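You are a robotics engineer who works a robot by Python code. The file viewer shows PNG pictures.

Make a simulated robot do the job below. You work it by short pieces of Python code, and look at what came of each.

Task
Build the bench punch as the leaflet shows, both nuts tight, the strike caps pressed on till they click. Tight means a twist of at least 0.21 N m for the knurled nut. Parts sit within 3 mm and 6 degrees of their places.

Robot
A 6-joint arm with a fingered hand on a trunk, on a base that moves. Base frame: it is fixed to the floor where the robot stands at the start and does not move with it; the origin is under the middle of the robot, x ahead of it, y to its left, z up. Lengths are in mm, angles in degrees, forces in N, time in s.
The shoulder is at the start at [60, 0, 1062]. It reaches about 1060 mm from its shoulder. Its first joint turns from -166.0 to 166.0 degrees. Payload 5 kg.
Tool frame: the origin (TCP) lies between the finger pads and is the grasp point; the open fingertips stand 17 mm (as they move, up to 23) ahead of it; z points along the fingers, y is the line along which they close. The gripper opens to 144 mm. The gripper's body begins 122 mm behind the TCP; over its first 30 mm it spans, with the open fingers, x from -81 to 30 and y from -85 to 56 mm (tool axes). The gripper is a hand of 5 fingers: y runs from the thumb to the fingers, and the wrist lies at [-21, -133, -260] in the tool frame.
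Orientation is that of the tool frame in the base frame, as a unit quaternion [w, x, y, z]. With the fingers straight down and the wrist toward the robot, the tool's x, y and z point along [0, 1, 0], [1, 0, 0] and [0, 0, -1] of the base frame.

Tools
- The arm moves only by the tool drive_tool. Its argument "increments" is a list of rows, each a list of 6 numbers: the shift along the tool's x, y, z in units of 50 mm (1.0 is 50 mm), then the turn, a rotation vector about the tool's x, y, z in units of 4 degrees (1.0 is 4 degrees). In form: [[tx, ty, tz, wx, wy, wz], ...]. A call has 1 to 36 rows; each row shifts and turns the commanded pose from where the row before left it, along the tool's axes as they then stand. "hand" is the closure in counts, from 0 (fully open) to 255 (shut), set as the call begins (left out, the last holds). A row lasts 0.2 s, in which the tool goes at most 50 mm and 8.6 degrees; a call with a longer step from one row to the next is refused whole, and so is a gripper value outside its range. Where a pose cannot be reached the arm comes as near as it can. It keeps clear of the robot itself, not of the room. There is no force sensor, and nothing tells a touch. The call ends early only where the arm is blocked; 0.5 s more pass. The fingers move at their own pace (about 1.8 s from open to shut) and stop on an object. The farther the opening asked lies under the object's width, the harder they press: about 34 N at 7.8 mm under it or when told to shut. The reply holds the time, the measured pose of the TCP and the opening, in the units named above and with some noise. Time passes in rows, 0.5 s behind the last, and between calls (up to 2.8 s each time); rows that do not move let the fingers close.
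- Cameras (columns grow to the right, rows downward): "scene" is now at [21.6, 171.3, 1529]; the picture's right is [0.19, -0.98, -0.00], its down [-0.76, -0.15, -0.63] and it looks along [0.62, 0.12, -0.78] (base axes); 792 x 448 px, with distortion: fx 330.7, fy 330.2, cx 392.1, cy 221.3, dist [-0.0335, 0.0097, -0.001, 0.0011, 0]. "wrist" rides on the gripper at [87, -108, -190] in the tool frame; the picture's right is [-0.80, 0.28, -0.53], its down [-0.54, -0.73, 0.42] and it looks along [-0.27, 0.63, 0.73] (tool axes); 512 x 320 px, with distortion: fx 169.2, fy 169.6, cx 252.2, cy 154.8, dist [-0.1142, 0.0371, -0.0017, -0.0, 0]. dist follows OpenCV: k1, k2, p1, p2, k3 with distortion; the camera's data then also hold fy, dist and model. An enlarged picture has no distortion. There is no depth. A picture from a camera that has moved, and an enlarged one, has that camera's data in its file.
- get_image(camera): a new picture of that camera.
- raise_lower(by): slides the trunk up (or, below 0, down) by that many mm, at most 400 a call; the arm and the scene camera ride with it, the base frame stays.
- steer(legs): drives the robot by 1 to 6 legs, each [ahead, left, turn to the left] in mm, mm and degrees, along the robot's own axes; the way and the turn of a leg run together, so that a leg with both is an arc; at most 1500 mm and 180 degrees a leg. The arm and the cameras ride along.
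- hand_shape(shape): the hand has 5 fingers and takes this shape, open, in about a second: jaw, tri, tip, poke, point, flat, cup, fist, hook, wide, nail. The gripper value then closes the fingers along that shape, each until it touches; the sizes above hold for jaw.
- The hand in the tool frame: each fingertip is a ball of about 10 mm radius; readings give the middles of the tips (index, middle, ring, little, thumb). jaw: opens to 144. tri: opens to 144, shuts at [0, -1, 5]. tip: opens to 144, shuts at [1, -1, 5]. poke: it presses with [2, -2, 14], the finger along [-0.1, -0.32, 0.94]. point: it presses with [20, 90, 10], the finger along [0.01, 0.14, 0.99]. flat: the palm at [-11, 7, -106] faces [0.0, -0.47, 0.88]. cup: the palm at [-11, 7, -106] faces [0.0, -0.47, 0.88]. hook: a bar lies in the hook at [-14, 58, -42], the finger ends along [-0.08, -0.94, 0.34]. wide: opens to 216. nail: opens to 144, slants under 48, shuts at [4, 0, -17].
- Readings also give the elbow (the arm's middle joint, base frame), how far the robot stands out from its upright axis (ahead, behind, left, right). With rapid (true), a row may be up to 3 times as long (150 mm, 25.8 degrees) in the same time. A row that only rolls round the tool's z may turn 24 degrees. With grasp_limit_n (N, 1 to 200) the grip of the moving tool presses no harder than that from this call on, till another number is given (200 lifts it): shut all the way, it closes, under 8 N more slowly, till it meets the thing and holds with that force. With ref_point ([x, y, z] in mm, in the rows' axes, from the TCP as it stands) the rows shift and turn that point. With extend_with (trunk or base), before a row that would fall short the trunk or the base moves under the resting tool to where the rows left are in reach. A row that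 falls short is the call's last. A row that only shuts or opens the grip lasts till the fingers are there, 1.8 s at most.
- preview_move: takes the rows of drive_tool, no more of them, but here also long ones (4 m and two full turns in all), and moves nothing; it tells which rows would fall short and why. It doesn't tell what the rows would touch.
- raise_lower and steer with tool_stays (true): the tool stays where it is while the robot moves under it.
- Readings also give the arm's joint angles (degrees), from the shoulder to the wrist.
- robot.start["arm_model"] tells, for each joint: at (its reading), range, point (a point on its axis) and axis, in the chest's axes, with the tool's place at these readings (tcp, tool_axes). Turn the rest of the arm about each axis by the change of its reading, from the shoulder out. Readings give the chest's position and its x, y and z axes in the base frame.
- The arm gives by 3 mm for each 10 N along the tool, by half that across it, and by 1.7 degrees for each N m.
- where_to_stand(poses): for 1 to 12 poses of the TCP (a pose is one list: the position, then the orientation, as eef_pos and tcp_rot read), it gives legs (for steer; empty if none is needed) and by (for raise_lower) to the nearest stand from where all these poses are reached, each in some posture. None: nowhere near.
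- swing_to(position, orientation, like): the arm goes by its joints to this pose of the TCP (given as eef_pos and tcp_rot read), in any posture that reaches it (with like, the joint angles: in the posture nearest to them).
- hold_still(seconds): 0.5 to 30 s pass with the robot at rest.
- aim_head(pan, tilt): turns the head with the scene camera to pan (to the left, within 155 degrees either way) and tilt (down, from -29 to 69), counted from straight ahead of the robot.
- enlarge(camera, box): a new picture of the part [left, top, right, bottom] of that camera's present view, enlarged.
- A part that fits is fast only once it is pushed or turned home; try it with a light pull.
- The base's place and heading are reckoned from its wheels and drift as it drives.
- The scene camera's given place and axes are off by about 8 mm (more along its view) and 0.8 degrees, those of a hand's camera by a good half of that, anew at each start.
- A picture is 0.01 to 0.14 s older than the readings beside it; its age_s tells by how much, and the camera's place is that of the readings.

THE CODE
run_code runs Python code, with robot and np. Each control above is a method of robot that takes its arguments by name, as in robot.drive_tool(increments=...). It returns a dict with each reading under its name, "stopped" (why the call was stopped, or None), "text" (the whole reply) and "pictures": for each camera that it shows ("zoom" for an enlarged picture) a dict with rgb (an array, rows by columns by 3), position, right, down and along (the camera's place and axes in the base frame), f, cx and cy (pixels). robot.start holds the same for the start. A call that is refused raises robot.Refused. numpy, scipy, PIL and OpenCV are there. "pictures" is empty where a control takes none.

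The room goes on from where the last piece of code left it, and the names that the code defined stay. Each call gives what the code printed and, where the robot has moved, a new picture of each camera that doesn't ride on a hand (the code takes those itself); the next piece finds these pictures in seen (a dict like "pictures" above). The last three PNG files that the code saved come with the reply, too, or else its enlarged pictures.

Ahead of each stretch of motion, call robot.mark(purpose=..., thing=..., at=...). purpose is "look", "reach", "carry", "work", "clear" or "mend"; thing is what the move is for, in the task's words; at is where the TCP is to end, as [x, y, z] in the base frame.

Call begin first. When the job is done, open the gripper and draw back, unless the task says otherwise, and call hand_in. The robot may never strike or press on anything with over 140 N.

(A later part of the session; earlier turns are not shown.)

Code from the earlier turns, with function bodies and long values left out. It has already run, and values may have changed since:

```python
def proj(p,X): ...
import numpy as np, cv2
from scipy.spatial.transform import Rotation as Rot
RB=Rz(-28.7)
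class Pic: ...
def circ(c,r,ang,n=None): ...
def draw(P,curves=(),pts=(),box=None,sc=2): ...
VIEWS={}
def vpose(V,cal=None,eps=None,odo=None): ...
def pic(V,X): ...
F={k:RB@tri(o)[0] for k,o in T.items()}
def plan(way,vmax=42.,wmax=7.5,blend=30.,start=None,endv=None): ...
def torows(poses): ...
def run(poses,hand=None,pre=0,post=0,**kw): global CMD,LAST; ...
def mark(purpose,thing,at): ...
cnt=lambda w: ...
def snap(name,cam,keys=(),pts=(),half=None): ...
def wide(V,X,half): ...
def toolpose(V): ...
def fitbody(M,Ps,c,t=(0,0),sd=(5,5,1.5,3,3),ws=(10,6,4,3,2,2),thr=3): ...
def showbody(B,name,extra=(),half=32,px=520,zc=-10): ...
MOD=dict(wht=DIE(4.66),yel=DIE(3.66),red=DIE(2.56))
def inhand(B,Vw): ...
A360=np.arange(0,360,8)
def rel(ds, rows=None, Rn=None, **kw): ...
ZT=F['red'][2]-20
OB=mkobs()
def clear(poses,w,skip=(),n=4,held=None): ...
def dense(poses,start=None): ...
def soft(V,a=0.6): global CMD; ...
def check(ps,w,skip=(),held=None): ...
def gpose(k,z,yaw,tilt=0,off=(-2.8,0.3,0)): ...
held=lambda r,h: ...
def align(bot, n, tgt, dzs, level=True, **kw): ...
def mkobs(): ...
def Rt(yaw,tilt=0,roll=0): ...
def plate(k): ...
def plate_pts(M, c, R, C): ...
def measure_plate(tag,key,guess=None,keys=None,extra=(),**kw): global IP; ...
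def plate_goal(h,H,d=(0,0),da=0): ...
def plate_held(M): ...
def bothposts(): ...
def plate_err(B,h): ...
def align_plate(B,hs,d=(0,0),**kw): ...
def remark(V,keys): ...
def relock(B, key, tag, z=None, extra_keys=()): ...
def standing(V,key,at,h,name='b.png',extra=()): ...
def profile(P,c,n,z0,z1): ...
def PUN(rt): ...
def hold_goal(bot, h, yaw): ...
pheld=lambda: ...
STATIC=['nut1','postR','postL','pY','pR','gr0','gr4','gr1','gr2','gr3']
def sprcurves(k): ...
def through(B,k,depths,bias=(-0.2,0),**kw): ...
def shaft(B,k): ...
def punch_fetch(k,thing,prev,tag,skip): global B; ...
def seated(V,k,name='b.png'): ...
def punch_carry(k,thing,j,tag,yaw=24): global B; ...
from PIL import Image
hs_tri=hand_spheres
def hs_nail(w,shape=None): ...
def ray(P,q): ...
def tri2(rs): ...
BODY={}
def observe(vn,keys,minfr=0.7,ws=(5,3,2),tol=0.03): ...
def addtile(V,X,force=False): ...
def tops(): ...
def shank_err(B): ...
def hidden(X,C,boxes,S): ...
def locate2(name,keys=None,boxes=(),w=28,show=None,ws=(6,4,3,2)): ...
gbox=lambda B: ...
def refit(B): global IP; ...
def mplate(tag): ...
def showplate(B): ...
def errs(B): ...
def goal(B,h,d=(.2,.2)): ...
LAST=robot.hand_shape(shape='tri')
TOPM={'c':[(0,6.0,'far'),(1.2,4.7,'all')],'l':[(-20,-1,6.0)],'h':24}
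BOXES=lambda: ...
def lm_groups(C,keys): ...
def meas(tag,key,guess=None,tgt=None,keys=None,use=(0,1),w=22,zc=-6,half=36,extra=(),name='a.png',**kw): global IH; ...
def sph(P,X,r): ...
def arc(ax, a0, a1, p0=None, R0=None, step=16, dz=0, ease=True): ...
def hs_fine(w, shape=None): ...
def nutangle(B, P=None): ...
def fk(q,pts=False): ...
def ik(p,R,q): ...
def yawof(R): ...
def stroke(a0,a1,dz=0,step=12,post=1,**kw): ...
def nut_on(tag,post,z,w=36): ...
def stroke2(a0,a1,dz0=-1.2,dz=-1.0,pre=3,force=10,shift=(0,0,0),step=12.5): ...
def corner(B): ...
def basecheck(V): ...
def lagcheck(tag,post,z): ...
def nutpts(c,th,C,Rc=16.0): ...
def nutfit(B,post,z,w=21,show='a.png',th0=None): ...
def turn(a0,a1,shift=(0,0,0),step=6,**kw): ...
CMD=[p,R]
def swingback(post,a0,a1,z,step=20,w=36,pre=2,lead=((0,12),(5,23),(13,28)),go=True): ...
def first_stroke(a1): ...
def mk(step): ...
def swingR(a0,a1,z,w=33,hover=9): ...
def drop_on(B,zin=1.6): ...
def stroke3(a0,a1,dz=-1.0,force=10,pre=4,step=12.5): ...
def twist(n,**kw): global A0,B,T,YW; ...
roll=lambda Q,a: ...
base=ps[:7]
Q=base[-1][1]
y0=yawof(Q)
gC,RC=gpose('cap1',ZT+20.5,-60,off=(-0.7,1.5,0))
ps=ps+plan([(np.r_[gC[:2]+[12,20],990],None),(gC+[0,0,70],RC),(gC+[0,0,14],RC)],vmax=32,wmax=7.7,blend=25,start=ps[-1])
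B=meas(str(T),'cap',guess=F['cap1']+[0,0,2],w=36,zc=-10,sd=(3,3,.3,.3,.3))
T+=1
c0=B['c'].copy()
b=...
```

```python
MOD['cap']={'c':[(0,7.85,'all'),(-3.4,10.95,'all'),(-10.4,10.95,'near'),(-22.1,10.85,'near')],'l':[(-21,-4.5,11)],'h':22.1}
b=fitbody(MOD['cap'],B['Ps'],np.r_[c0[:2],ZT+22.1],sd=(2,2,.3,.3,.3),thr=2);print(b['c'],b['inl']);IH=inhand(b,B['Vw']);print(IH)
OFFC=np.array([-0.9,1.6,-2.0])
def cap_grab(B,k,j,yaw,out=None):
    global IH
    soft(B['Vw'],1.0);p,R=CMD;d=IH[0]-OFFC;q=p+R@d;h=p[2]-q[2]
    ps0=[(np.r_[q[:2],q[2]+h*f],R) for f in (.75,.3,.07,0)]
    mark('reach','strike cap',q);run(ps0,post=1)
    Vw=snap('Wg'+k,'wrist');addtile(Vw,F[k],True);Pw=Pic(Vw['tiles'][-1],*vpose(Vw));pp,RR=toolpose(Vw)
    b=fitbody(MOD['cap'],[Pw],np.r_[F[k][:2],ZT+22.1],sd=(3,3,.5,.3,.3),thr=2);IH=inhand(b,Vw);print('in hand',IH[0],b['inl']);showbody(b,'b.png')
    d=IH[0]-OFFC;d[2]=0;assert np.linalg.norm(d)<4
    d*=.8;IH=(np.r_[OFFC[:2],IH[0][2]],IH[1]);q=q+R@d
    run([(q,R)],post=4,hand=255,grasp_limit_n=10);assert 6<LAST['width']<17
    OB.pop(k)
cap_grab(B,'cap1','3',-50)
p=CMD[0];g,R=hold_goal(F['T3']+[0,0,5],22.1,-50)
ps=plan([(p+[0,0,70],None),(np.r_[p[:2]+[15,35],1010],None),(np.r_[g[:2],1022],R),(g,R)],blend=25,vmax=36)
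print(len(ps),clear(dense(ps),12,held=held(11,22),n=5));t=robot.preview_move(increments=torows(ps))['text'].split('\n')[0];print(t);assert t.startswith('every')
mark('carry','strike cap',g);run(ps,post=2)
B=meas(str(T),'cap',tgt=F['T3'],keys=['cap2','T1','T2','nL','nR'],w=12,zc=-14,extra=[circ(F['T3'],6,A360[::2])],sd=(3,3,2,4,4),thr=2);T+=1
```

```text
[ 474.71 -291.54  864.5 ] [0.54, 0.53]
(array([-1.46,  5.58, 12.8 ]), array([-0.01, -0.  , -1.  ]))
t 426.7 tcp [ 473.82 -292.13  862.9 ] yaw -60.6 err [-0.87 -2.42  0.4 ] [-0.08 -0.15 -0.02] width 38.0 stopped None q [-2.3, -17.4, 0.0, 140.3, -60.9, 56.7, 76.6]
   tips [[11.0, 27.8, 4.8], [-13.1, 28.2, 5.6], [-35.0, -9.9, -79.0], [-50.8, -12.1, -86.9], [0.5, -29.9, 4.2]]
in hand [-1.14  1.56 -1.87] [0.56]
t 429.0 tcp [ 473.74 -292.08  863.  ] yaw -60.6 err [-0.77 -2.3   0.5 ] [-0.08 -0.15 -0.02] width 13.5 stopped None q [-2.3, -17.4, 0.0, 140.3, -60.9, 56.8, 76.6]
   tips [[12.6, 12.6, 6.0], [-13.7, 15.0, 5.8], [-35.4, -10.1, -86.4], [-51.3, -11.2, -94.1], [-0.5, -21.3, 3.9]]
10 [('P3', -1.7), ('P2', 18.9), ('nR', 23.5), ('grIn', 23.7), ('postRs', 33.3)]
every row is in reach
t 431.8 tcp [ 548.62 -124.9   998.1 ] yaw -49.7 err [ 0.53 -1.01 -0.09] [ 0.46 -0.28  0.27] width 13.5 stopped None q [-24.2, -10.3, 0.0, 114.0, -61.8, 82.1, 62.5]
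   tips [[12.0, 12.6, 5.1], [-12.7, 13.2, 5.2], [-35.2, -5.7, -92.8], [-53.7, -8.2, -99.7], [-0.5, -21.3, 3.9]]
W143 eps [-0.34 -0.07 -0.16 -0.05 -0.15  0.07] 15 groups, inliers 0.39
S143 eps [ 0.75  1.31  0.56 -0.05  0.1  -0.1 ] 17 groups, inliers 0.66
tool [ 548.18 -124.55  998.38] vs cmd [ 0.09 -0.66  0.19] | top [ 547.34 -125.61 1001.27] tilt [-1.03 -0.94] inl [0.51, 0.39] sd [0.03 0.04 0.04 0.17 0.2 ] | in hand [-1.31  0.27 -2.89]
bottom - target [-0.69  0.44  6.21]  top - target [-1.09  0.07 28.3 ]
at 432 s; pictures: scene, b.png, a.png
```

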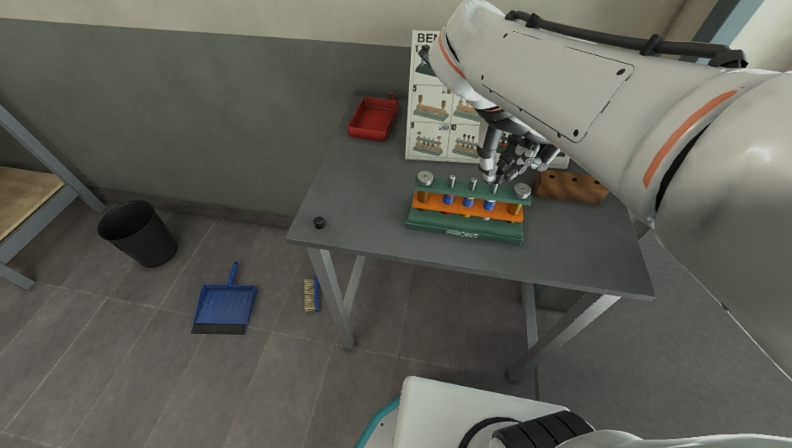

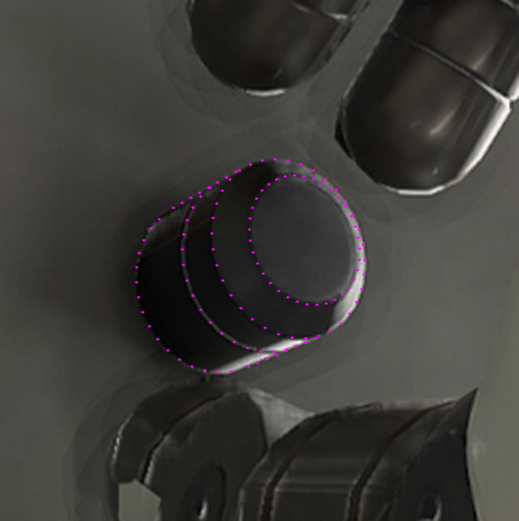

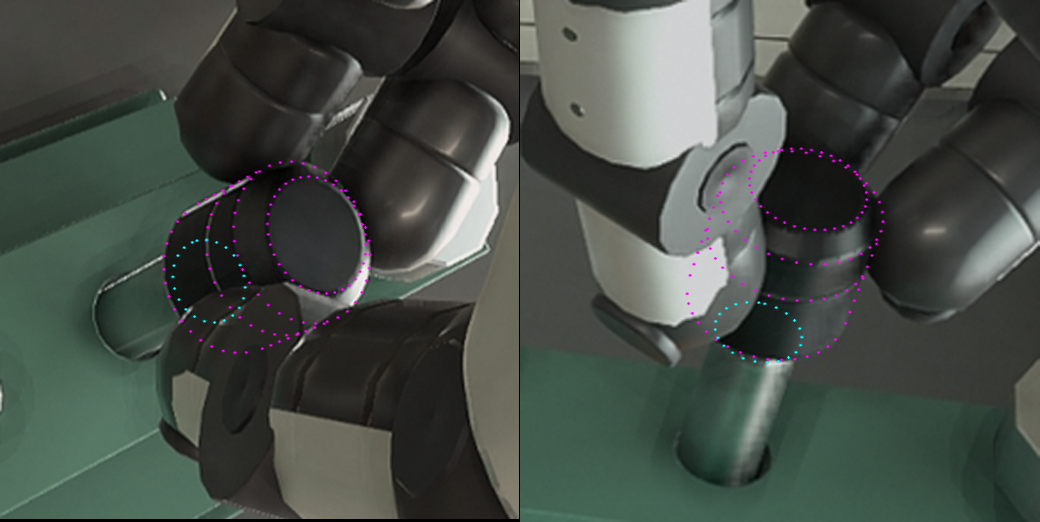

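```python
V=VIEWS['S142']
for k in '123':
    b=fitbody(TOPM,[pic(V,F['T'+k])],F['T'+k],sd=(3,3,.05,.3,.3),ws=(8,5,3,2,2));print(k,b['c']-F['T'+k],b['inl']);F['T'+k]=b['c']
def capmeas(j,keys,**kw):
    global T
    B=meas(str(T),'cap',tgt=F['T'+j],keys=keys,w=12,zc=-18,half=42,extra=[circ(F['T'+j],6,A360[::2])],sd=(3,3,2,4,4),thr=2,**kw);T+=1;return B
K3=['cap2','T1','T2','nL','nR']
soft(B['Vw'],0.6);mark('carry','strike cap',CMD[0]-[0,0,14])
align(B['bot'],B['n'],F['T3'],[3,.8,-1.5,-4,-7],post=1)
B=capmeas('3',K3)
```

```text
1 [ 0.06 -0.54 -0.  ] [0.82]
2 [ 0.02 -0.   -0.  ] [0.8]
3 [-0.07  0.01 -0.  ] [0.72]
t 433.1 tcp [ 547.77 -126.04  986.6 ] yaw -49.7 err [-1.34 -1.64  1.54] [ 0.16 -0.06  0.07] width 13.6 stopped None q [-24.5, -8.7, 0.0, 114.2, -62.4, 82.1, 63.0]
   tips [[12.0, 12.6, 5.1], [-12.7, 13.2, 5.2], [-35.2, -5.7, -92.8], [-53.7, -8.2, -99.7], [0.0, -20.0, 3.4]]
W144 eps [ 0.52  0.65  0.24  0.03 -0.14 -0.04] 10 groups, inliers 0.52
S144 eps [ 0.59  1.08  0.37 -0.03  0.08 -0.09] 17 groups, inliers 0.73
tool [ 548.95 -124.55  985.98] vs cmd [-0.15 -0.15  0.92] | top [ 548.01 -125.61  989.07] tilt [-0.49 -0.24] inl [0.44, 0.43] sd [0.03 0.04 0.04 0.17 0.2 ] | in hand [-1.46  0.22 -3.06]
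bottom - target [-0.15  0.16 -5.99]  top - target [-0.34  0.07 16.1 ]
at 433 s; pictures: scene, a.png
```

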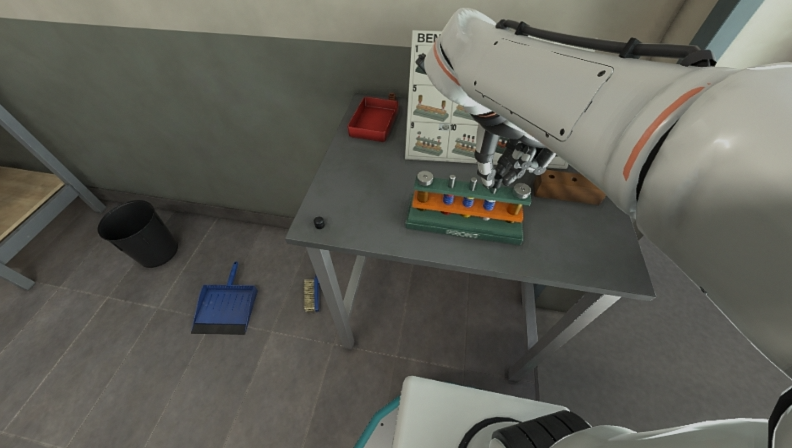

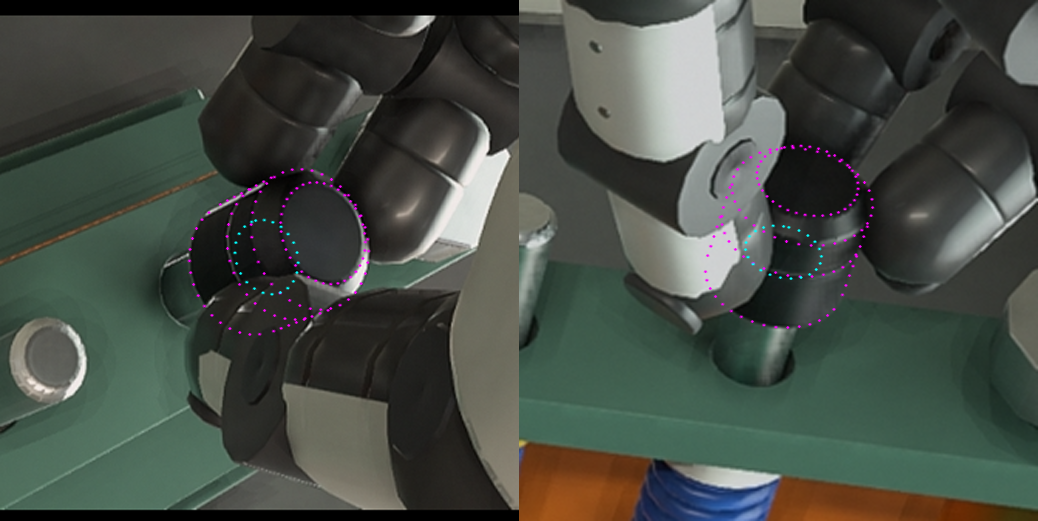

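```python
def collar(V,j,z0=0):
    X=np.r_[F['o'+j][:2],930.3+z0];addtile(V,X,True);P=Pic(V['tiles'][-1],*vpose(V))
    a=np.radians(np.arange(140,215,3.));best=[]
    for dz in np.arange(-14,2.1,.2):
        Xc=np.r_[F['o'+j][:2]+[-.2,0],930.3+dz];ring=lambda r,z:Xc+np.c_[r*np.cos(a),r*np.sin(a),0*a+z]
        def samp(Q):
            q=P.proj(Q);from scipy.ndimage import map_coordinates as mc
            return np.stack([mc(P.rgb[...,i].astype(float),[q[:,1],q[:,0]],order=1) for i in range(3)],1)
        up,dn=samp(ring(13,.7)),samp(ring(13,-.9));best.append((((up[:,0]-up[:,2])-(dn[:,0]-dn[:,2])).mean(),dz))
    s,dz=max(best);return round(dz,1),round(s),P
print('collar',collar(B['Vs'],'3')[:2])
mark('work','strike cap',CMD[0]-[0,0,16]);first=True
for i in range(3):
    z0=B['c'][2];rel([[0,0,-2],[0,0,-4]],post=1,**({'hand':255,'grasp_limit_n':30,'pre':3} if first else {}));first=False
    B=capmeas('3',K3);print('  collar',collar(B['Vs'],'3')[:2],'cap moved %.1f'%(z0-B['c'][2]))
    if z0-B['c'][2]<2.5: break
```

```text
collar (np.float64(-0.6), 60)
t 434.4 tcp [ 548.17 -126.14  983.7 ] yaw -49.7 err [-0.94 -1.74  2.64] [ 0.04 -0.07  0.07] width 11.7 stopped None q [-24.5, -8.6, 0.0, 114.6, -62.4, 81.5, 63.6]
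   tips [[13.1, 12.4, 5.5], [-12.8, 13.0, 4.7], [-35.7, -5.3, -93.3], [-52.6, -7.6, -100.2], [-0.2, -18.5, 3.9]]
W145 eps [ 0.58 -1.46 -0.36 -0.01 -0.16 -0.13] 9 groups, inliers 0.52
S145 eps [ 0.79  0.96  0.46 -0.04  0.1  -0.09] 17 groups, inliers 0.73
tool [ 549.34 -124.98  982.42] vs cmd [ 0.24 -0.58  1.36] | top [ 549.42 -126.84  985.69] tilt [ 2.35 -1.9 ] inl [0.44, 0.47] sd [0.03 0.04 0.04 0.22 0.18] | in hand [-1.2   1.49 -3.24]
bottom - target [ 0.16 -0.43 -9.34]  top - target [ 1.07 -1.16 12.73]
  collar (np.float64(-0.0), 63) cap moved 3.4
t 435.3 tcp [ 549.03 -124.56  981.1 ] yaw -49.6 err [-0.07 -0.16  4.04] [ 0.05 -0.18  0.23] width 11.5 stopped None q [-24.5, -8.5, 0.0, 114.7, -62.4, 81.1, 63.9]
   tips [[11.7, 12.4, 4.8], [-14.0, 13.3, 3.7], [-35.7, -5.3, -93.3], [-52.6, -7.6, -100.2], [-0.8, -18.1, 4.3]]
W146 eps [ 0.94  0.95 -0.28  0.05 -0.14 -0.06] 8 groups, inliers 0.50
S146 eps [ 1.    0.96  0.8  -0.05  0.12 -0.07] 17 groups, inliers 0.71
tool [ 550.09 -124.55  981.56] vs cmd [ 0.98 -0.15  4.5 ] | top [ 549.9  -126.75  985.15] tilt [ 3.13 -1.64] inl [0.45, 0.48] sd [0.03 0.04 0.04 0.2  0.17] | in hand [-1.63  1.59 -3.55]
bottom - target [ 0.34 -0.45 -9.87]  top - target [ 1.55 -1.08 12.19]
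  collar (np.float64(0.2), 63) cap moved 0.5
at 435 s; pictures: scene, a.png
```

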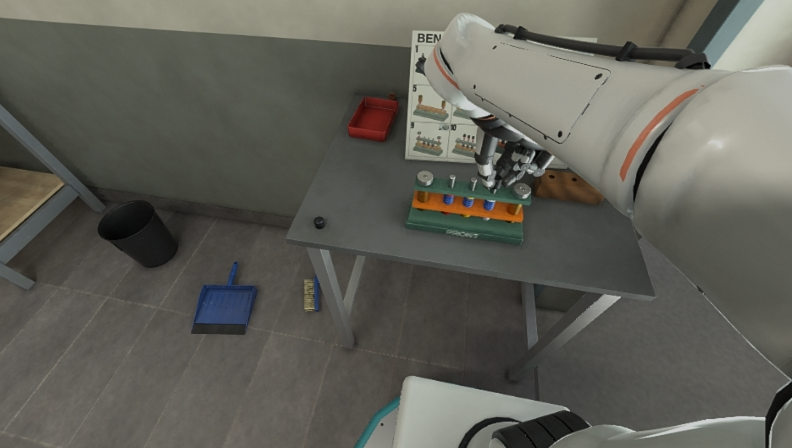

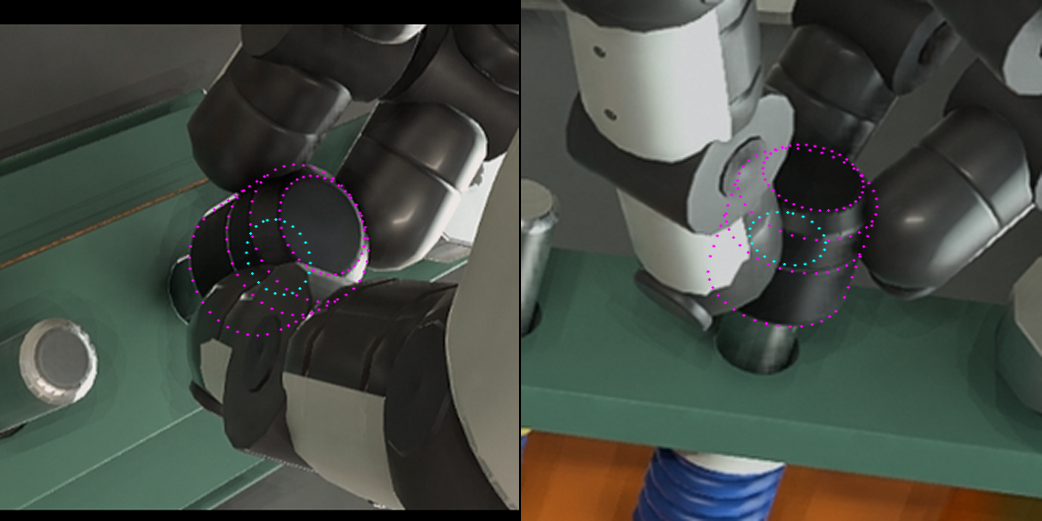

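```python
p,R=CMD;Q=Rot.from_rotvec(0.5*np.cross(B['n'],[0,0,1.])).as_matrix()
run([(p+[-1.2,.9,-1],Q@R),(p+[-1.2,.9,-3],Q@R)],post=1)
z0=B['c'][2];B=capmeas('3',K3);print('  collar',collar(B['Vs'],'3')[:2],'cap moved %.1f'%(z0-B['c'][2]))
for i in range(2):
    if z0-B['c'][2]>1.5 or np.linalg.norm(B['t'])>3.5: break
    z0=B['c'][2];rel([[0,0,-1.5],[0,0,-3]],post=1)
    B=capmeas('3',K3);print('  collar',collar(B['Vs'],'3')[:2],'cap moved %.1f'%(z0-B['c'][2]))
```

```text
t 436.0 tcp [ 548.77 -124.42  979.9 ] yaw -49.6 err [ 0.86 -0.92  5.84] [ 0.11 -0.19  0.25] width 11.0 stopped None q [-25.6, -9.3, 0.0, 116.2, -64.0, 80.5, 66.5]
   tips [[11.7, 12.4, 4.8], [-14.0, 13.3, 3.7], [-35.7, -5.3, -93.3], [-52.6, -7.6, -100.2], [-1.3, -18.0, 3.0]]
W147 eps [ 0.28 -0.35 -0.67 -0.01 -0.22 -0.05] 14 groups, inliers 0.44
S147 eps [ 0.91  1.16  0.57 -0.04  0.11 -0.08] 17 groups, inliers 0.71
tool [ 549.24 -123.39  980.54] vs cmd [1.33 0.11 6.48] | top [ 548.8  -126.2   984.31] tilt [ 0.06 -1.18] inl [0.48, 0.47] sd [0.03 0.04 0.04 0.2  0.19] | in hand [-2.18  1.99 -3.68]
bottom - target [  0.42  -0.07 -10.75]  top - target [ 0.44 -0.52 11.34]
  collar (np.float64(-0.2), 61) cap moved 0.8
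t 436.8 tcp [ 548.85 -124.69  979.6 ] yaw -49.5 err [ 0.94 -1.19  8.54] [ 0.12 -0.3   0.35] width 10.9 stopped None q [-25.5, -9.3, 0.0, 116.2, -63.9, 80.3, 66.6]
   tips [[11.7, 12.4, 4.8], [-14.0, 13.3, 3.7], [-35.7, -5.3, -93.3], [-52.6, -7.6, -100.2], [-0.8, -17.9, 3.3]]
W148 eps [ 0.62  0.57 -1.03  0.01 -0.19  0.02] 12 groups, inliers 0.41
S148 eps [ 0.85  1.13  0.59 -0.05  0.1  -0.08] 17 groups, inliers 0.71
tool [ 549.46 -123.66  980.37] vs cmd [ 1.55 -0.16  9.31] | top [ 548.98 -126.21  984.62] tilt [ 1.33 -1.21] inl [0.49, 0.42] sd [0.03 0.04 0.04 0.18 0.19] | in hand [-2.03  1.78 -4.17]
bottom - target [  0.11  -0.06 -10.43]  top - target [ 0.62 -0.53 11.65]
  collar (np.float64(-0.2), 64) cap moved -0.3
t 437.7 tcp [ 547.6  -124.69  980.6 ] yaw -49.8 err [-0.31 -1.19 12.54] [ 0.26 -0.52  0.03] width 10.9 stopped None q [-25.6, -9.3, 0.0, 116.4, -64.1, 80.2, 67.1]
   tips [[11.7, 12.4, 4.8], [-14.0, 13.3, 3.7], [-35.7, -5.3, -93.3], [-52.6, -7.6, -100.2], [-0.7, -17.8, 3.0]]
W149 eps [ 0.26  0.4  -1.23  0.03 -0.13  0.13] 11 groups, inliers 0.42
S149 eps [ 0.81  1.06  0.66 -0.05  0.11 -0.08] 17 groups, inliers 0.72
tool [ 549.02 -123.66  979.81] vs cmd [ 1.11 -0.16 11.75] | top [ 548.82 -126.05  984.69] tilt [ 0.74 -1.14] inl [0.49, 0.41] sd [0.04 0.04 0.04 0.21 0.19] | in hand [-1.7   1.88 -4.81]
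bottom - target [  0.18   0.06 -10.37]  top - target [ 0.46 -0.38 11.73]
  collar (np.float64(-0.0), 61) cap moved -0.1
at 438 s; pictures: scene, a.png
```

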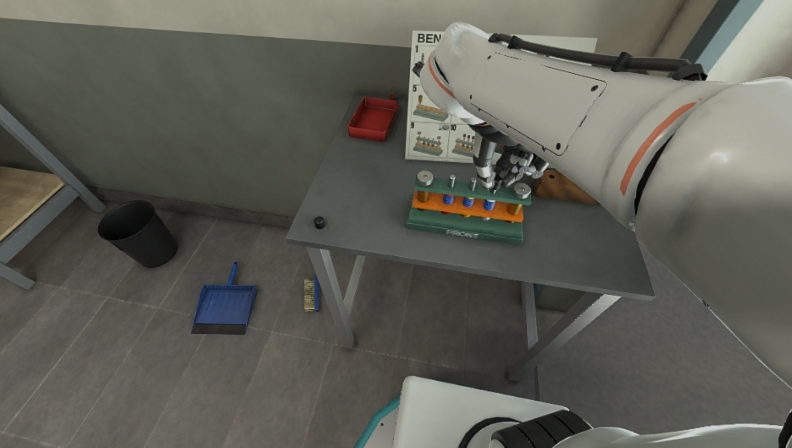

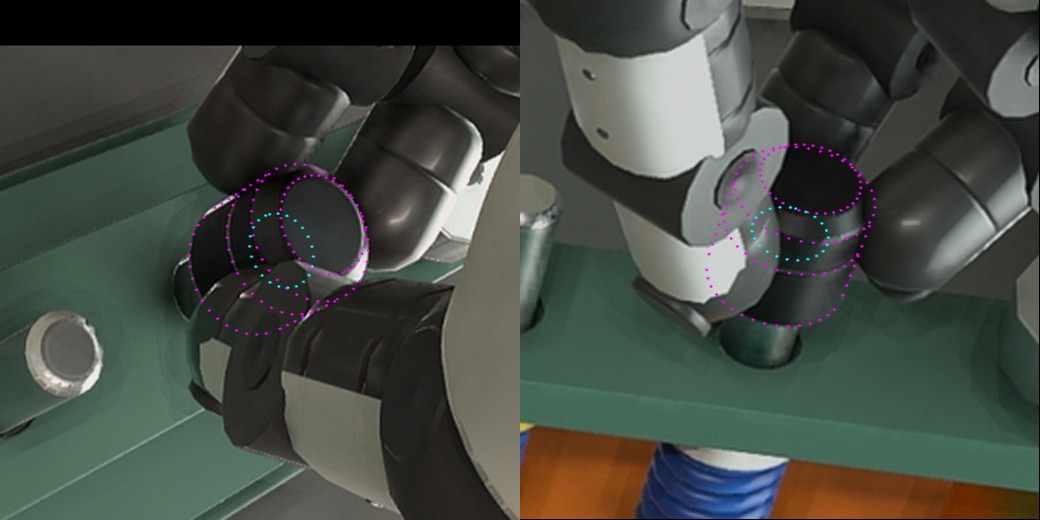

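```python
z0=B['c'][2];mark('work','strike cap',CMD[0]+[0,0,14.5])
rel([[0,0,5],[0,0,10],[0,0,12.5],[0,0,14.3]],post=1)
B=capmeas('3',K3);print('  collar',collar(B['Vs'],'3')[:2],'cap rose %.1f'%(B['c'][2]-z0))
```

```text
t 439.2 tcp [ 546.61 -123.58  981.9 ] yaw -50.0 err [-1.3  -0.08 -0.46] [ 0.2   0.04 -0.17] width 10.3 stopped None q [-25.6, -9.3, 0.0, 115.8, -64.2, 81.5, 66.1]
   tips [[12.7, 13.2, 5.9], [-12.7, 14.0, 5.1], [-35.7, -5.3, -93.3], [-52.6, -7.6, -100.2], [0.4, -17.3, 3.4]]
W150 eps [ 0.64 -0.76 -0.45 -0.02 -0.06  0.14] 14 groups, inliers 0.40
S150 eps [ 0.7   1.    0.41 -0.03  0.09 -0.09] 17 groups, inliers 0.72
tool [ 548.64 -124.19  982.01] vs cmd [ 0.73 -0.69 -0.35] | top [ 548.8  -126.94  984.42] tilt [ 0.76 -1.55] inl [0.47, 0.38] sd [0.03 0.04 0.04 0.19 0.18] | in hand [-1.67  2.29 -2.31]
bottom - target [  0.16  -0.67 -10.63]  top - target [ 0.45 -1.27 11.46]
  collar (np.float64(-0.2), 63) cap rose -0.3
at 439 s; pictures: scene, a.png
```

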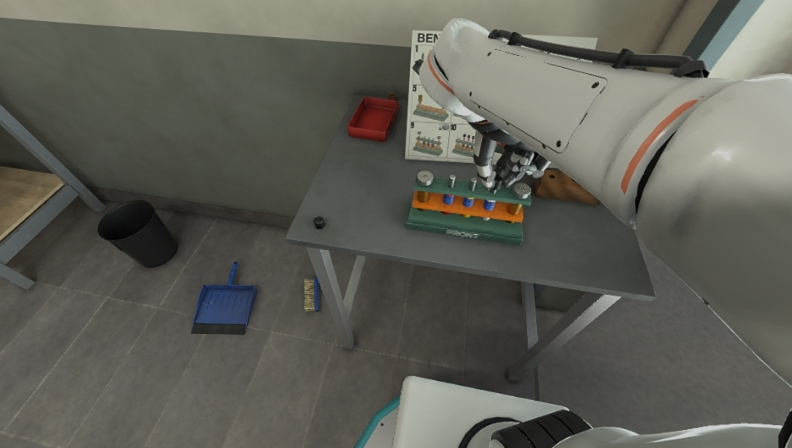

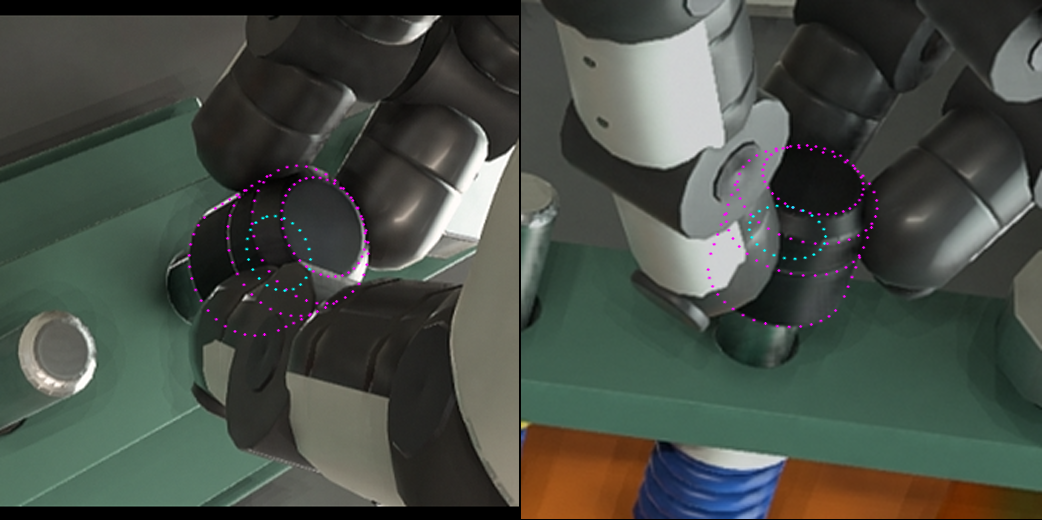

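```python
z0=B['c'][2]
rel([[-.2,.4,1],[-.2,.4,2.2]],post=1)
B=capmeas('3',K3);print('  collar',collar(B['Vs'],'3')[:2],'cap rose %.1f'%(B['c'][2]-z0))
P=wide(B['Vs'],np.array([790,-190,900.]),95);Image.fromarray(draw(P,[],sc=1.6)).save('b.png')
```

```text
t 440.0 tcp [ 547.13 -124.09  982.3 ] yaw -50.0 err [-0.58 -0.99 -2.26] [ 0.08  0.14 -0.23] width 9.7 stopped None q [-25.7, -9.2, 0.0, 115.7, -64.2, 81.7, 66.0]
   tips [[13.1, 13.4, 5.3], [-11.8, 14.0, 5.0], [-35.7, -5.3, -93.3], [-52.6, -7.6, -100.2], [0.4, -17.3, 3.4]]
W151 eps [-0.07 -0.37 -0.3  -0.01 -0.11  0.18] 15 groups, inliers 0.39
S151 eps [ 0.72  1.05  0.38 -0.04  0.09 -0.09] 17 groups, inliers 0.72
tool [ 548.86 -123.54  982.27] vs cmd [ 1.15 -0.44 -2.29] | top [ 549.37 -126.21  984.66] tilt [ 1.88 -1.84] inl [0.52, 0.44] sd [0.04 0.04 0.04 0.19 0.17] | in hand [-1.36  2.46 -2.29]
bottom - target [  0.29   0.17 -10.37]  top - target [ 1.02 -0.54 11.7 ]
  collar (np.float64(0.2), 64) cap rose 0.2
at 440 s; pictures: scene, a.png, b.png
```

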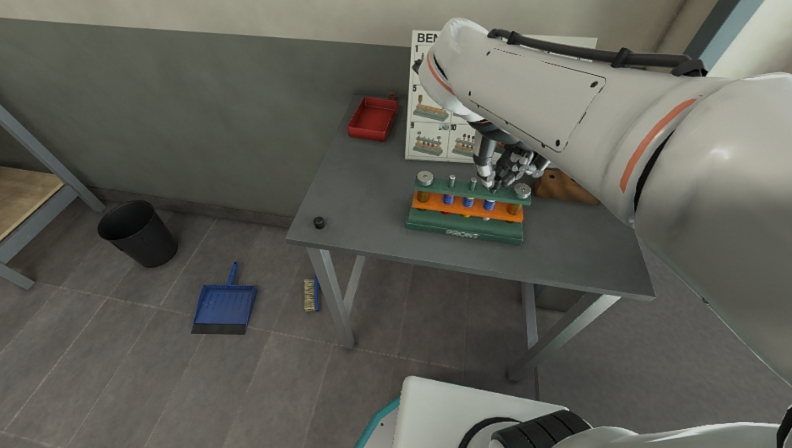

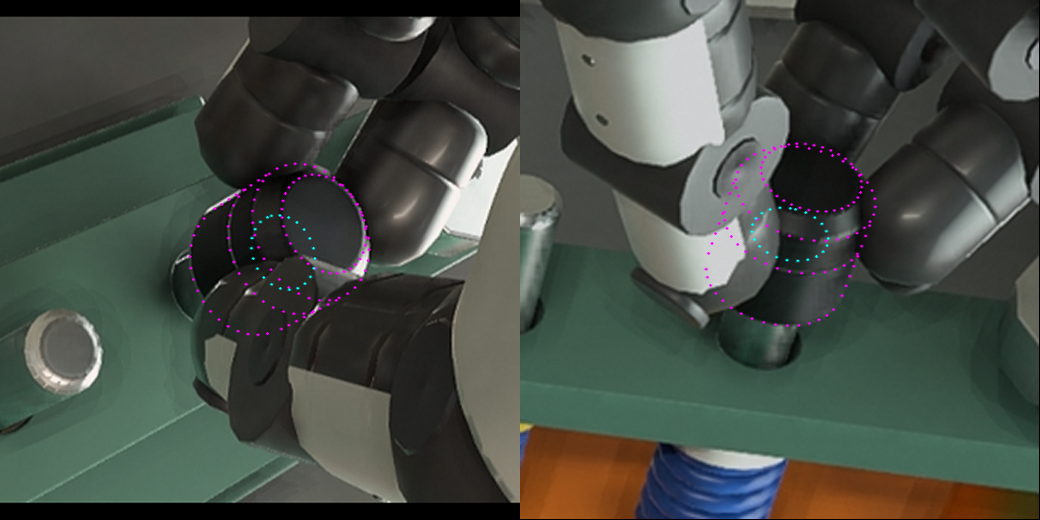

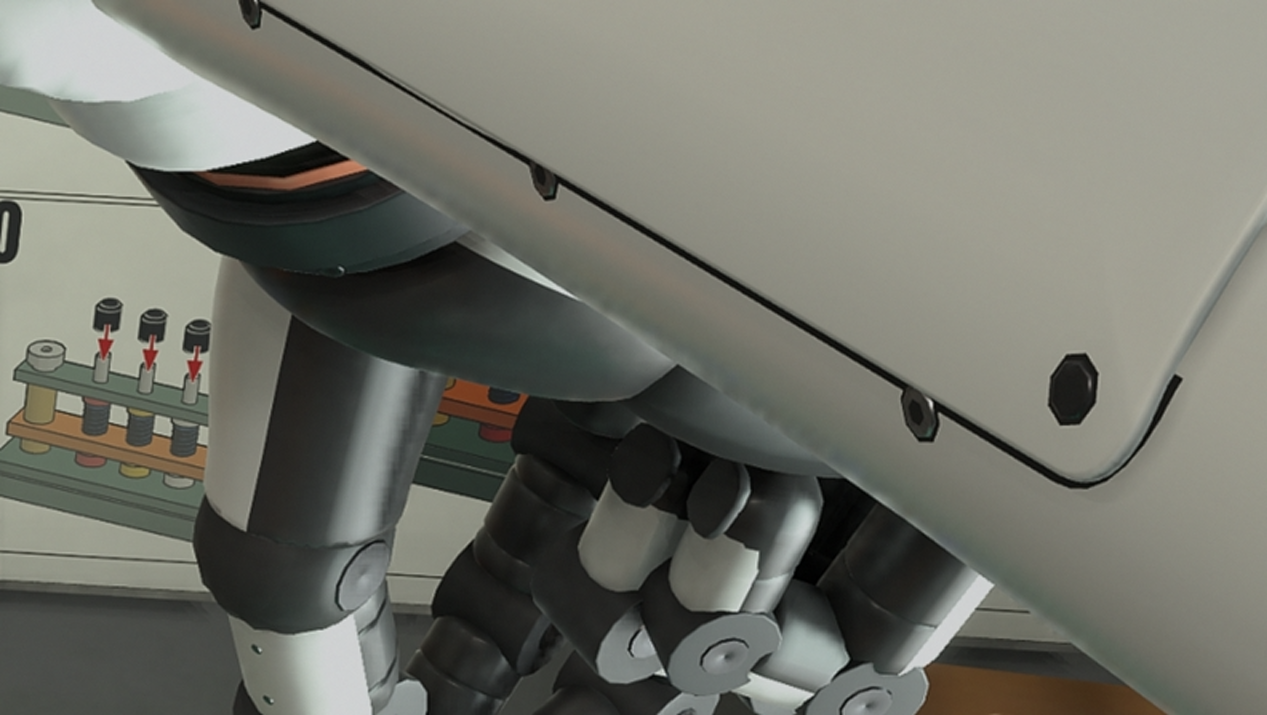

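```python
OB['C3']=('cyl',F['T3'][:2].copy(),11.2,ZT,985)
hand_spheres=hs_tri
print(Rt(0,10,0)[:,2],Rt(0,0,10)[:,2])
def search2(k,zs,w,yaws,tilts,rolls,n=12,skip=()):
    res=[];S=hand_spheres(w)
    for y in yaws:
        for t in tilts:
            for ro in rolls:
                R=Rt(y,t,ro);g=np.r_[F[k][:2],zs]-R@np.array([-.7,1.2,5.])
                c=clear([(g,R),(g+[0,0,26],R)],w,skip=(k,)+tuple(skip),n=4);low=(g[2]+S[:,:3]@R[2]-S[:,3]).min()-ZT;res.append((c[0][1],y,t,ro,round(low,1),c))
    res.sort(key=lambda r:-r[0])
    for r in res[:n]: print(r[1:])
    return res
res=search2('cap3',ZT+14.5,26,range(-30,21,5),(0,5,10,15,20,25,30),(-9,-6,-3,0,3,6))
for tl in (0,5,10,15,20): print('tilt',tl,[r[1:] for r in res if r[2]==tl][:2])
```

```text
[ 0.17  0.   -0.98] [ 0.    0.17 -0.98]
(-5, 20, 6, np.float64(-5.1), [('leaf', 19.2), ('frame', 19.5), ('wall', 23.4), ('side', 40.8)])
(-5, 15, 6, np.float64(-3.0), [('frame', 17.6), ('wall', 18.4), ('leaf', 22.1), ('side', 39.6)])
(0, 25, 3, np.float64(-7.2), [('frame', 17.6), ('leaf', 20.3), ('wall', 26.8), ('side', 45.4)])
(0, 20, 3, np.float64(-5.2), [('frame', 17.1), ('leaf', 21.3), ('wall', 24.0), ('side', 45.3)])
(-5, 25, 6, np.float64(-7.2), [('leaf', 17.0), ('frame', 18.1), ('wall', 26.2), ('side', 42.1)])
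(0, 30, 3, np.float64(-9.2), [('frame', 16.1), ('leaf', 18.8), ('wall', 29.8), ('side', 45.6)])
(0, 15, 3, np.float64(-3.0), [('frame', 15.3), ('wall', 18.8), ('leaf', 22.6), ('side', 45.2)])
(-5, 30, 6, np.float64(-9.1), [('leaf', 15.2), ('frame', 19.2), ('wall', 29.2), ('side', 43.5)])
(5, 30, -3, np.float64(-9.1), [('leaf', 14.6), ('frame', 19.9), ('wall', 28.9), ('side', 53.9)])
(5, 15, -3, np.float64(-3.0), [('leaf', 14.4), ('wall', 18.1), ('frame', 20.3), ('side', 53.1)])
(5, 20, -3, np.float64(-5.1), [('leaf', 14.3), ('frame', 22.6), ('wall', 23.1), ('side', 56.6)])
(10, 25, -6, np.float64(-7.1), [('frame', 14.3), ('leaf', 15.5), ('wall', 25.5), ('side', 48.1)])
tilt 0 [(15, 0, -9, np.float64(1.6), [('wall', 3.4), ('leaf', 6.1), ('frame', 27.5), ('side', 61.5)]), (20, 0, -9, np.float64(1.6), [('wall', 3.1), ('leaf', 11.0), ('frame', 15.8), ('side', 49.8)])]
tilt 5 [(15, 5, -9, np.float64(1.4), [('leaf', 8.3), ('wall', 8.4), ('frame', 19.8), ('side', 53.8)]), (0, 5, 0, np.float64(1.3), [('wall', 7.7), ('leaf', 10.5), ('frame', 21.3), ('side', 52.3)])]
tilt 10 [(0, 10, 0, np.float64(-0.9), [('wall', 13.1), ('leaf', 15.7), ('frame', 21.7), ('side', 52.3)]), (-5, 10, 6, np.float64(-0.9), [('wall', 12.8), ('frame', 13.2), ('leaf', 17.3), ('side', 38.5)])]
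tilt 15 [(-5, 15, 6, np.float64(-3.0), [('frame', 17.6), ('wall', 18.4), ('leaf', 22.1), ('side', 39.6)]), (0, 15, 3, np.float64(-3.0), [('frame', 15.3), ('wall', 18.8), ('leaf', 22.6), ('side', 45.2)])]
tilt 20 [(-5, 20, 6, np.float64(-5.1), [('leaf', 19.2), ('frame', 19.5), ('wall', 23.4), ('side', 40.8)]), (0, 20, 3, np.float64(-5.2), [('frame', 17.1), ('leaf', 21.3), ('wall', 24.0), ('side', 45.3)])]
at 440 s; pictures: none, as the robot has not moved
```

```python
res=search2('cap3',ZT+15.8,26,range(-6,9,2),(7,8,9),(-3,-1.5,0,1.5,3),n=6)
R3=Rt(0,8,0);g3=np.r_[F['cap3'][:2],ZT+15.8]-R3@np.array([-.7,1.2,5.]);p=CMD[0];print(g3)
wayA=[(np.r_[p[:2],1022],None),(np.array([625,-240,1022.]),Rt(-25,4)),(np.array([700,-362,990.]),R3),(np.array([770,-374,945.]),R3)]
wayB=[(np.array([850,-374,905.]),R3),(g3+[-22,0,29],R3),(g3+[-3,0,27],R3)]
psA=plan(wayA,blend=25,vmax=40);psB=plan(wayB,blend=25,vmax=28,start=psA[-1])
for q,Q in psA[3:]+psB+[(g3,R3)]: print(np.round(q),clear([(q,Q)],26,n=4))
print(robot.preview_move(increments=torows(psA+psB+[(g3,R3)]))['text'])
```

```text
(0, 9, 0, np.float64(0.9), [('wall', 12.0), ('leaf', 16.1), ('frame', 21.4), ('side', 52.3)])
(0, 9, 1.5, np.float64(0.8), [('wall', 12.0), ('frame', 15.1), ('leaf', 19.1), ('side', 48.7)])
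(-2, 9, 3, np.float64(0.8), [('wall', 11.7), ('frame', 15.0), ('leaf', 17.7), ('side', 45.2)])
(-2, 9, 0, np.float64(0.9), [('wall', 11.6), ('leaf', 13.1), ('frame', 27.5), ('side', 52.3)])
(-2, 9, 1.5, np.float64(0.8), [('wall', 11.6), ('leaf', 16.1), ('frame', 21.2), ('side', 48.7)])
(2, 9, -1.5, np.float64(0.9), [('wall', 11.6), ('leaf', 14.5), ('frame', 21.6), ('side', 55.6)])
[ 967.24 -370.7   862.95]
[ 604. -209. 1022.] [('nR', 44.6), ('postRs', 52.5), ('grIn', 57.8), ('C3', 63.5)]
[ 625. -241. 1021.] [('nR', 65.9), ('grIn', 70.5), ('postRs', 76.9), ('postR', 84.4)]
[ 645. -273. 1013.] [('grIn', 93.6), ('nR', 95.0), ('block', 106.9), ('postRs', 107.0)]
[ 665. -305. 1005.] [('block', 95.4), ('grIn', 124.5), ('leaf', 126.6), ('nR', 127.5)]
[ 684. -337.  997.] [('block', 85.3), ('leaf', 108.6), ('frame', 109.0), ('side', 131.2)]
[ 709. -362.  984.] [('frame', 71.7), ('block', 72.1), ('leaf', 84.5), ('side', 93.8)]
[ 741. -369.  964.] [('frame', 41.7), ('leaf', 50.9), ('block', 53.2), ('side', 68.6)]
[ 762. -373.  950.] [('frame', 25.1), ('leaf', 31.9), ('block', 48.9), ('side', 56.3)]
[ 770. -374.  945.] [('frame', 20.1), ('leaf', 26.5), ('block', 49.9), ('side', 52.5)]
[ 783. -374.  938.] [('frame', 15.9), ('leaf', 20.1), ('side', 49.6), ('block', 55.8)]
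[ 808. -374.  926.] [('frame', 15.0), ('leaf', 20.5), ('side', 49.0), ('block', 68.8)]
[ 833. -374.  914.] [('frame', 15.0), ('leaf', 19.2), ('side', 49.0), ('block', 83.2)]
[ 858. -374.  905.] [('leaf', 13.6), ('frame', 16.2), ('side', 49.4), ('cap3', 76.0)]
[ 885. -373.  900.] [('leaf', 15.7), ('frame', 18.9), ('side', 50.2), ('cap3', 51.0)]
[ 913. -372.  896.] [('leaf', 15.1), ('frame', 21.9), ('cap3', 28.7), ('side', 51.2)]
[ 940. -371.  893.] [('leaf', 15.1), ('cap3', 16.1), ('frame', 24.9), ('wall', 38.4)]
[ 957. -371.  891.] [('cap3', 14.4), ('leaf', 16.6), ('wall', 20.7), ('frame', 21.9)]
[ 964. -371.  890.] [('cap3', 13.5), ('wall', 13.9), ('leaf', 16.2), ('frame', 21.3)]
[ 967. -371.  863.] [('cap3', 2.2), ('wall', 10.9), ('leaf', 16.1), ('frame', 21.3)]
every row is in reach
fingertips at the last pose, as now bent (base frame): [[1031.0, 156.0, 860.0], [1044.0, 134.0, 860.0], [1027.0, 97.0, 954.0], [1033.0, 81.0, 961.0], [1011.0, 130.0, 856.0]]
at 440 s; pictures: scene
```

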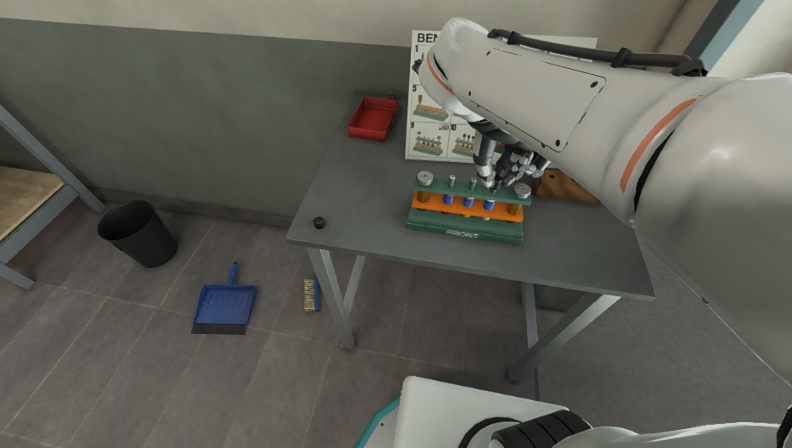

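```python
V=VIEWS['S123'];q=np.array(V['r']['joint angles']);pt,Rr,Pj=fk(q,True);print(np.round(Pj),pt)
full=V['full'];img=Image.fromarray(full['rgb']).resize((792*3,448*3),Image.BICUBIC)
from PIL import ImageDraw
dr=ImageDraw.Draw(img);C,Rc=vpose(V);C0,R0_=V['pose']
def pj(X): return np.array([proj(full,RB.T@(C0+R0_@((x-C)@Rc)))[0] for x in X])*3+1
class PP: pass
pp=PP();pp.C=C
wr=pt+Rr@np.array([-21,-133,-260])
for X,r,col in ((Pj[5],58,'red'),(Pj[6],50,'cyan'),(wr,58,'yellow'),(Pj[4],65,'lime')):
    for u in pj(sph(pp,X,r)): dr.ellipse([u[0]-1.5,u[1]-1.5,u[0]+1.5,u[1]+1.5],fill=col)
for u in pj([[a,-471,z] for a in (799,857) for z in np.arange(850,1300,10)]): dr.ellipse([u[0]-1.5,u[1]-1.5,u[0]+1.5,u[1]+1.5],fill='magenta')
img.crop((1600,0,2376,700)).save('a.png')
qq=np.array([18.8,33.3,0,73.6,6.3,44.9,-47.3])
for P_,Q in psB[::2]+[(g3,R3)]:
    qq,e=ik(P_,Q,qq);Pj=fk(qq,True)[2];print(np.round(P_),np.round(qq),'j5',np.round(Pj[4]),'j6',np.round(Pj[5]),'j7',np.round(Pj[6]))
```

```text
[[  93. -196.  791.]
 [  93. -196.  962.]
 [ 149. -214. 1051.]
 [ 308. -268. 1236.]
 [ 438. -312. 1236.]
 [ 691. -397. 1155.]
 [ 734. -397. 1099.]] [ 824.29 -381.88  894.04]
[ 783. -374.  938.] [ 21.  20.   0.  90.  21.  35. -51.] j5 [ 370. -302. 1272.] j6 [ 615. -395. 1177.] j7 [ 665. -395. 1128.]
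[ 833. -374.  914.] [ 19.  29.   0.  81.  19.  35. -47.] j5 [ 416. -309. 1246.] j6 [ 664. -395. 1153.] j7 [ 714. -395. 1103.]
[ 885. -373.  900.] [ 18.  38.   0.  68.  14.  38. -43.] j5 [ 462. -313. 1217.] j6 [ 717. -394. 1139.] j7 [ 767. -394. 1090.]
[ 940. -371.  893.] [ 16.  50.   0.  50.   7.  44. -38.] j5 [ 507. -316. 1178.] j6 [ 772. -392. 1132.] j7 [ 821. -392. 1082.]
[ 964. -371.  890.] [ 16.  57.   0.  38.   3.  50. -36.] j5 [ 528. -317. 1151.] j6 [ 796. -392. 1129.] j7 [ 846. -392. 1080.]
[ 967. -371.  863.] [ 16.  58.   0.  39.   5.  46. -37.] j5 [ 533. -318. 1138.] j6 [ 799. -392. 1102.] j7 [ 849. -392. 1053.]
at 440 s; pictures: a.png
```

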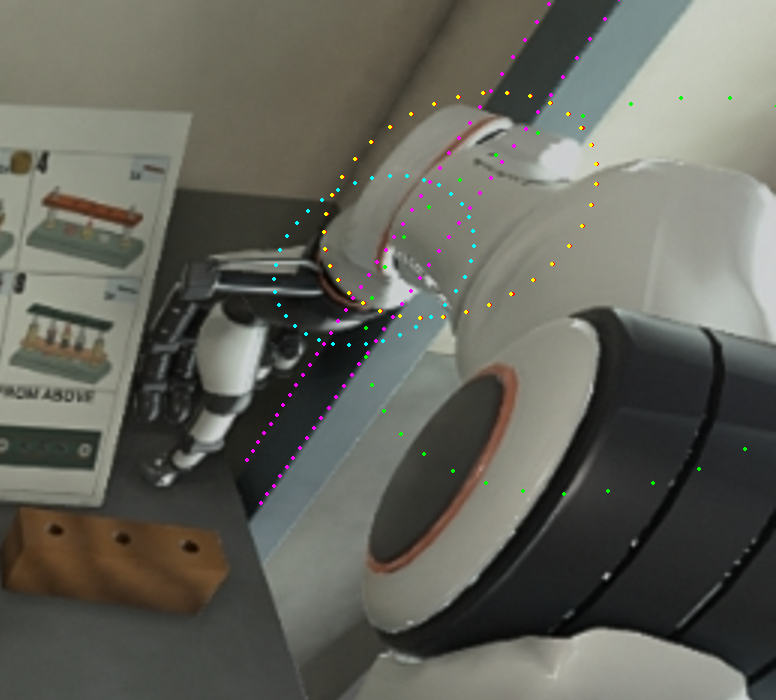

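```python
def armdraw(tag,box):
    V=VIEWS[tag];q=np.array(V['r']['joint angles']);pt,Rr,Pj=fk(q,True);full=V['full']
    q2=q.copy();q2[5]+=1;ax6=Rot.from_matrix(fk(q2)[1]@Rr.T).as_rotvec();ax6/=np.linalg.norm(ax6)
    img=Image.fromarray(full['rgb']).resize((792*4,448*4),Image.BICUBIC);dr=ImageDraw.Draw(img);C,Rc=vpose(V);C0,R0_=V['pose'];pp.C=C
    pj=lambda X:np.array([proj(full,RB.T@(C0+R0_@((x-C)@Rc)))[0] for x in X])*4+1.5
    for u in pj(sph(pp,Pj[5],58)): dr.ellipse([u[0]-2,u[1]-2,u[0]+2,u[1]+2],fill='yellow')
    for s in range(-100,101,20):
        u=pj([Pj[5]+ax6*s])[0];dr.ellipse([u[0]-3,u[1]-3,u[0]+3,u[1]+3],fill='red' if s>0 else 'blue' if s<0 else 'lime')
    print(tag,q,ax6);return img.crop([4*b for b in box])
a=armdraw('S114',(290,0,490,170));b=armdraw('S143',(390,0,590,170));armdraw('S123',(0,0,1,1))
im=Image.new('RGB',(1600,680));im.paste(a,(0,0));im.paste(b,(800,0));im.save('a.png')
```

```text
S114 [-39.7   0.    0.  108.  -63.5  84.3  70.7] [-0.07  0.45 -0.89]
S143 [-24.2 -10.3   0.  114.  -61.8  82.1  62.5] [ 0.11  0.5  -0.86]
S123 [ 18.8  33.3   0.   73.6   6.3  44.9 -47.3] [ 0.75  0.65 -0.06]
at 440 s; pictures: a.png
```

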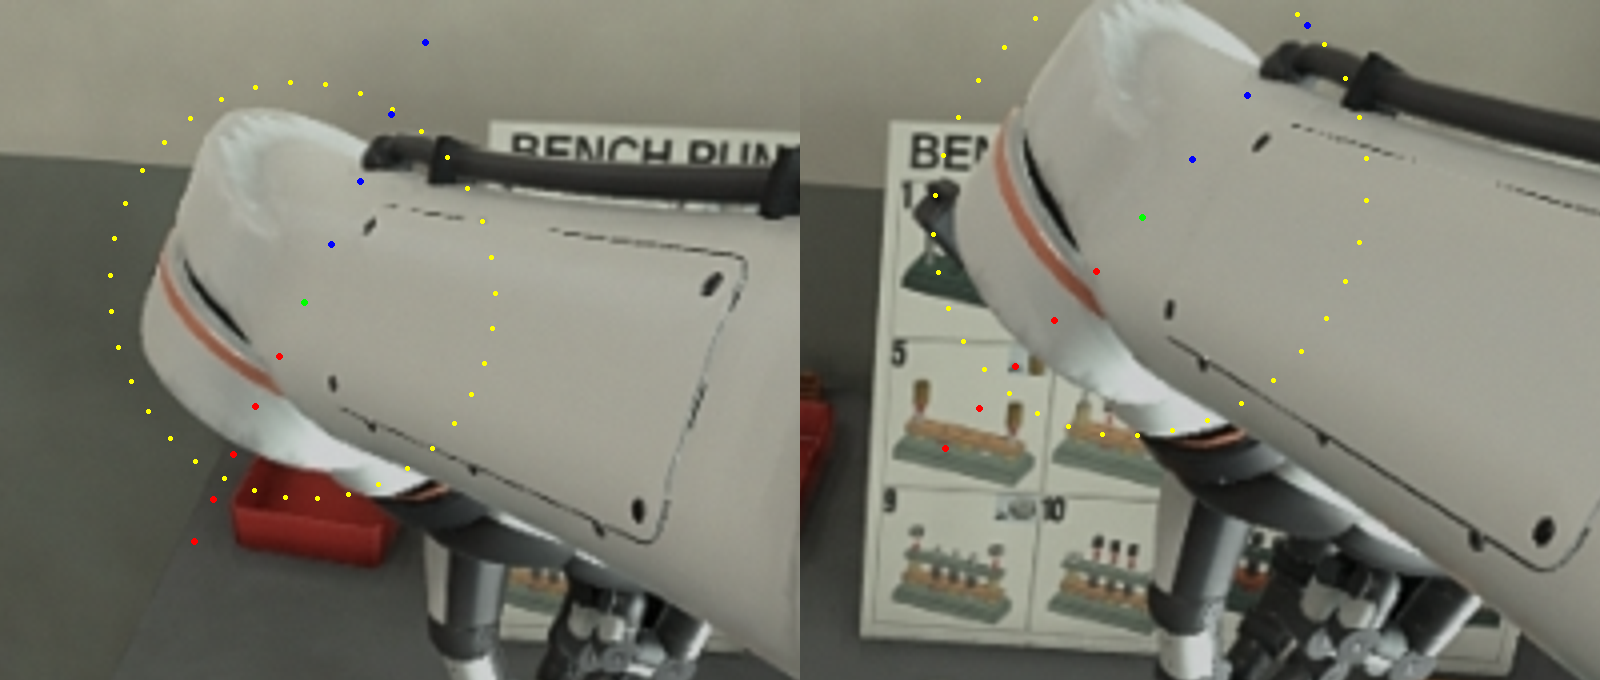

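```python
check(psA,29,skip=['C3','P3','P3c'])
mark('clear','strike cap',CMD[0]);rel([[0,0,0]]*3,hand=cnt(29))
mark('reach','second strike cap',g3);run(psA,post=2)
Vw=snap('W152','wrist');Vs=snap('S152','scene');T=153
p,R=toolpose(Vw);print(p-CMD[0])
addtile(Vw,F['cap3'],True);Pw=Pic(Vw['tiles'][-1],*vpose(Vw))
b=fitbody(MOD['cap'],[Pw],np.r_[F['cap3'][:2],ZT+22.1],sd=(4,4,.05,.1,.1),thr=1.5,ws=(14,10,6,4,3,2));print(b['c'],b['inl']);showbody(b,'a.png',half=50)
addtile(Vs,F['T3'],True);locate2('S152',keys=['cap2','T1','T2','nL','nR'],boxes=BOXES(),ws=(12,9,6,4,3,2),quiet=True)
bc=fitbody(MOD['cap'],[Pic(Vs['tiles'][0],*vpose(Vs))],np.r_[F['T3'][:2],984.4],sd=(.3,1,3,1,1),thr=2);print('cap on white',bc['c']-F['T3'],bc['t'],bc['inl']);showbody(bc,'b.png',half=45,zc=-20)
P=wide(Vs,np.array([793,-185,895.]),62);Image.fromarray(draw(P,[],sc=1.6)).save('c.png')
```

```text
12 rows; clearance [('P2', 11.4), ('nR', 12.7), ('frame', 20.1), ('grIn', 22.4)] | every row is in reach
t 441.9 tcp [ 546.64 -122.68  984.2 ] yaw -50.0 err [-1.06  0.42 -0.36] [ 0.2   0.04 -0.17] width 31.0 stopped None q [-25.8, -9.3, 0.0, 115.4, -64.2, 82.0, 65.7]
   tips [[12.3, 24.4, 5.1], [-11.8, 24.9, 5.7], [-36.0, -10.4, -78.7], [-51.4, -11.1, -87.9], [-0.3, -25.6, 4.1]]
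t 445.4 tcp [ 767.52 -375.4   944.6 ] yaw 0.2 err [-2.48 -1.4  -0.4 ] [-0.27  0.11  0.18] width 30.9 stopped None q [21.6, 17.5, 0.0, 92.4, 21.0, 35.6, -51.3]
   tips [[12.3, 24.4, 5.1], [-11.8, 24.9, 5.7], [-35.2, -9.9, -78.2], [-50.8, -12.5, -87.3], [-0.3, -25.6, 4.1]]
[-1.88 -0.09  0.  ]
[ 968.7  -371.65  864.46] [0.62]
S152 eps [ 0.94  1.06  0.57 -0.06  0.11 -0.08] 17 groups, inliers 0.71
cap on white [ 0.16 -0.11 11.59] [-0.92  0.67] [0.61]
at 445 s; pictures: scene, a.png, b.png, c.png
```

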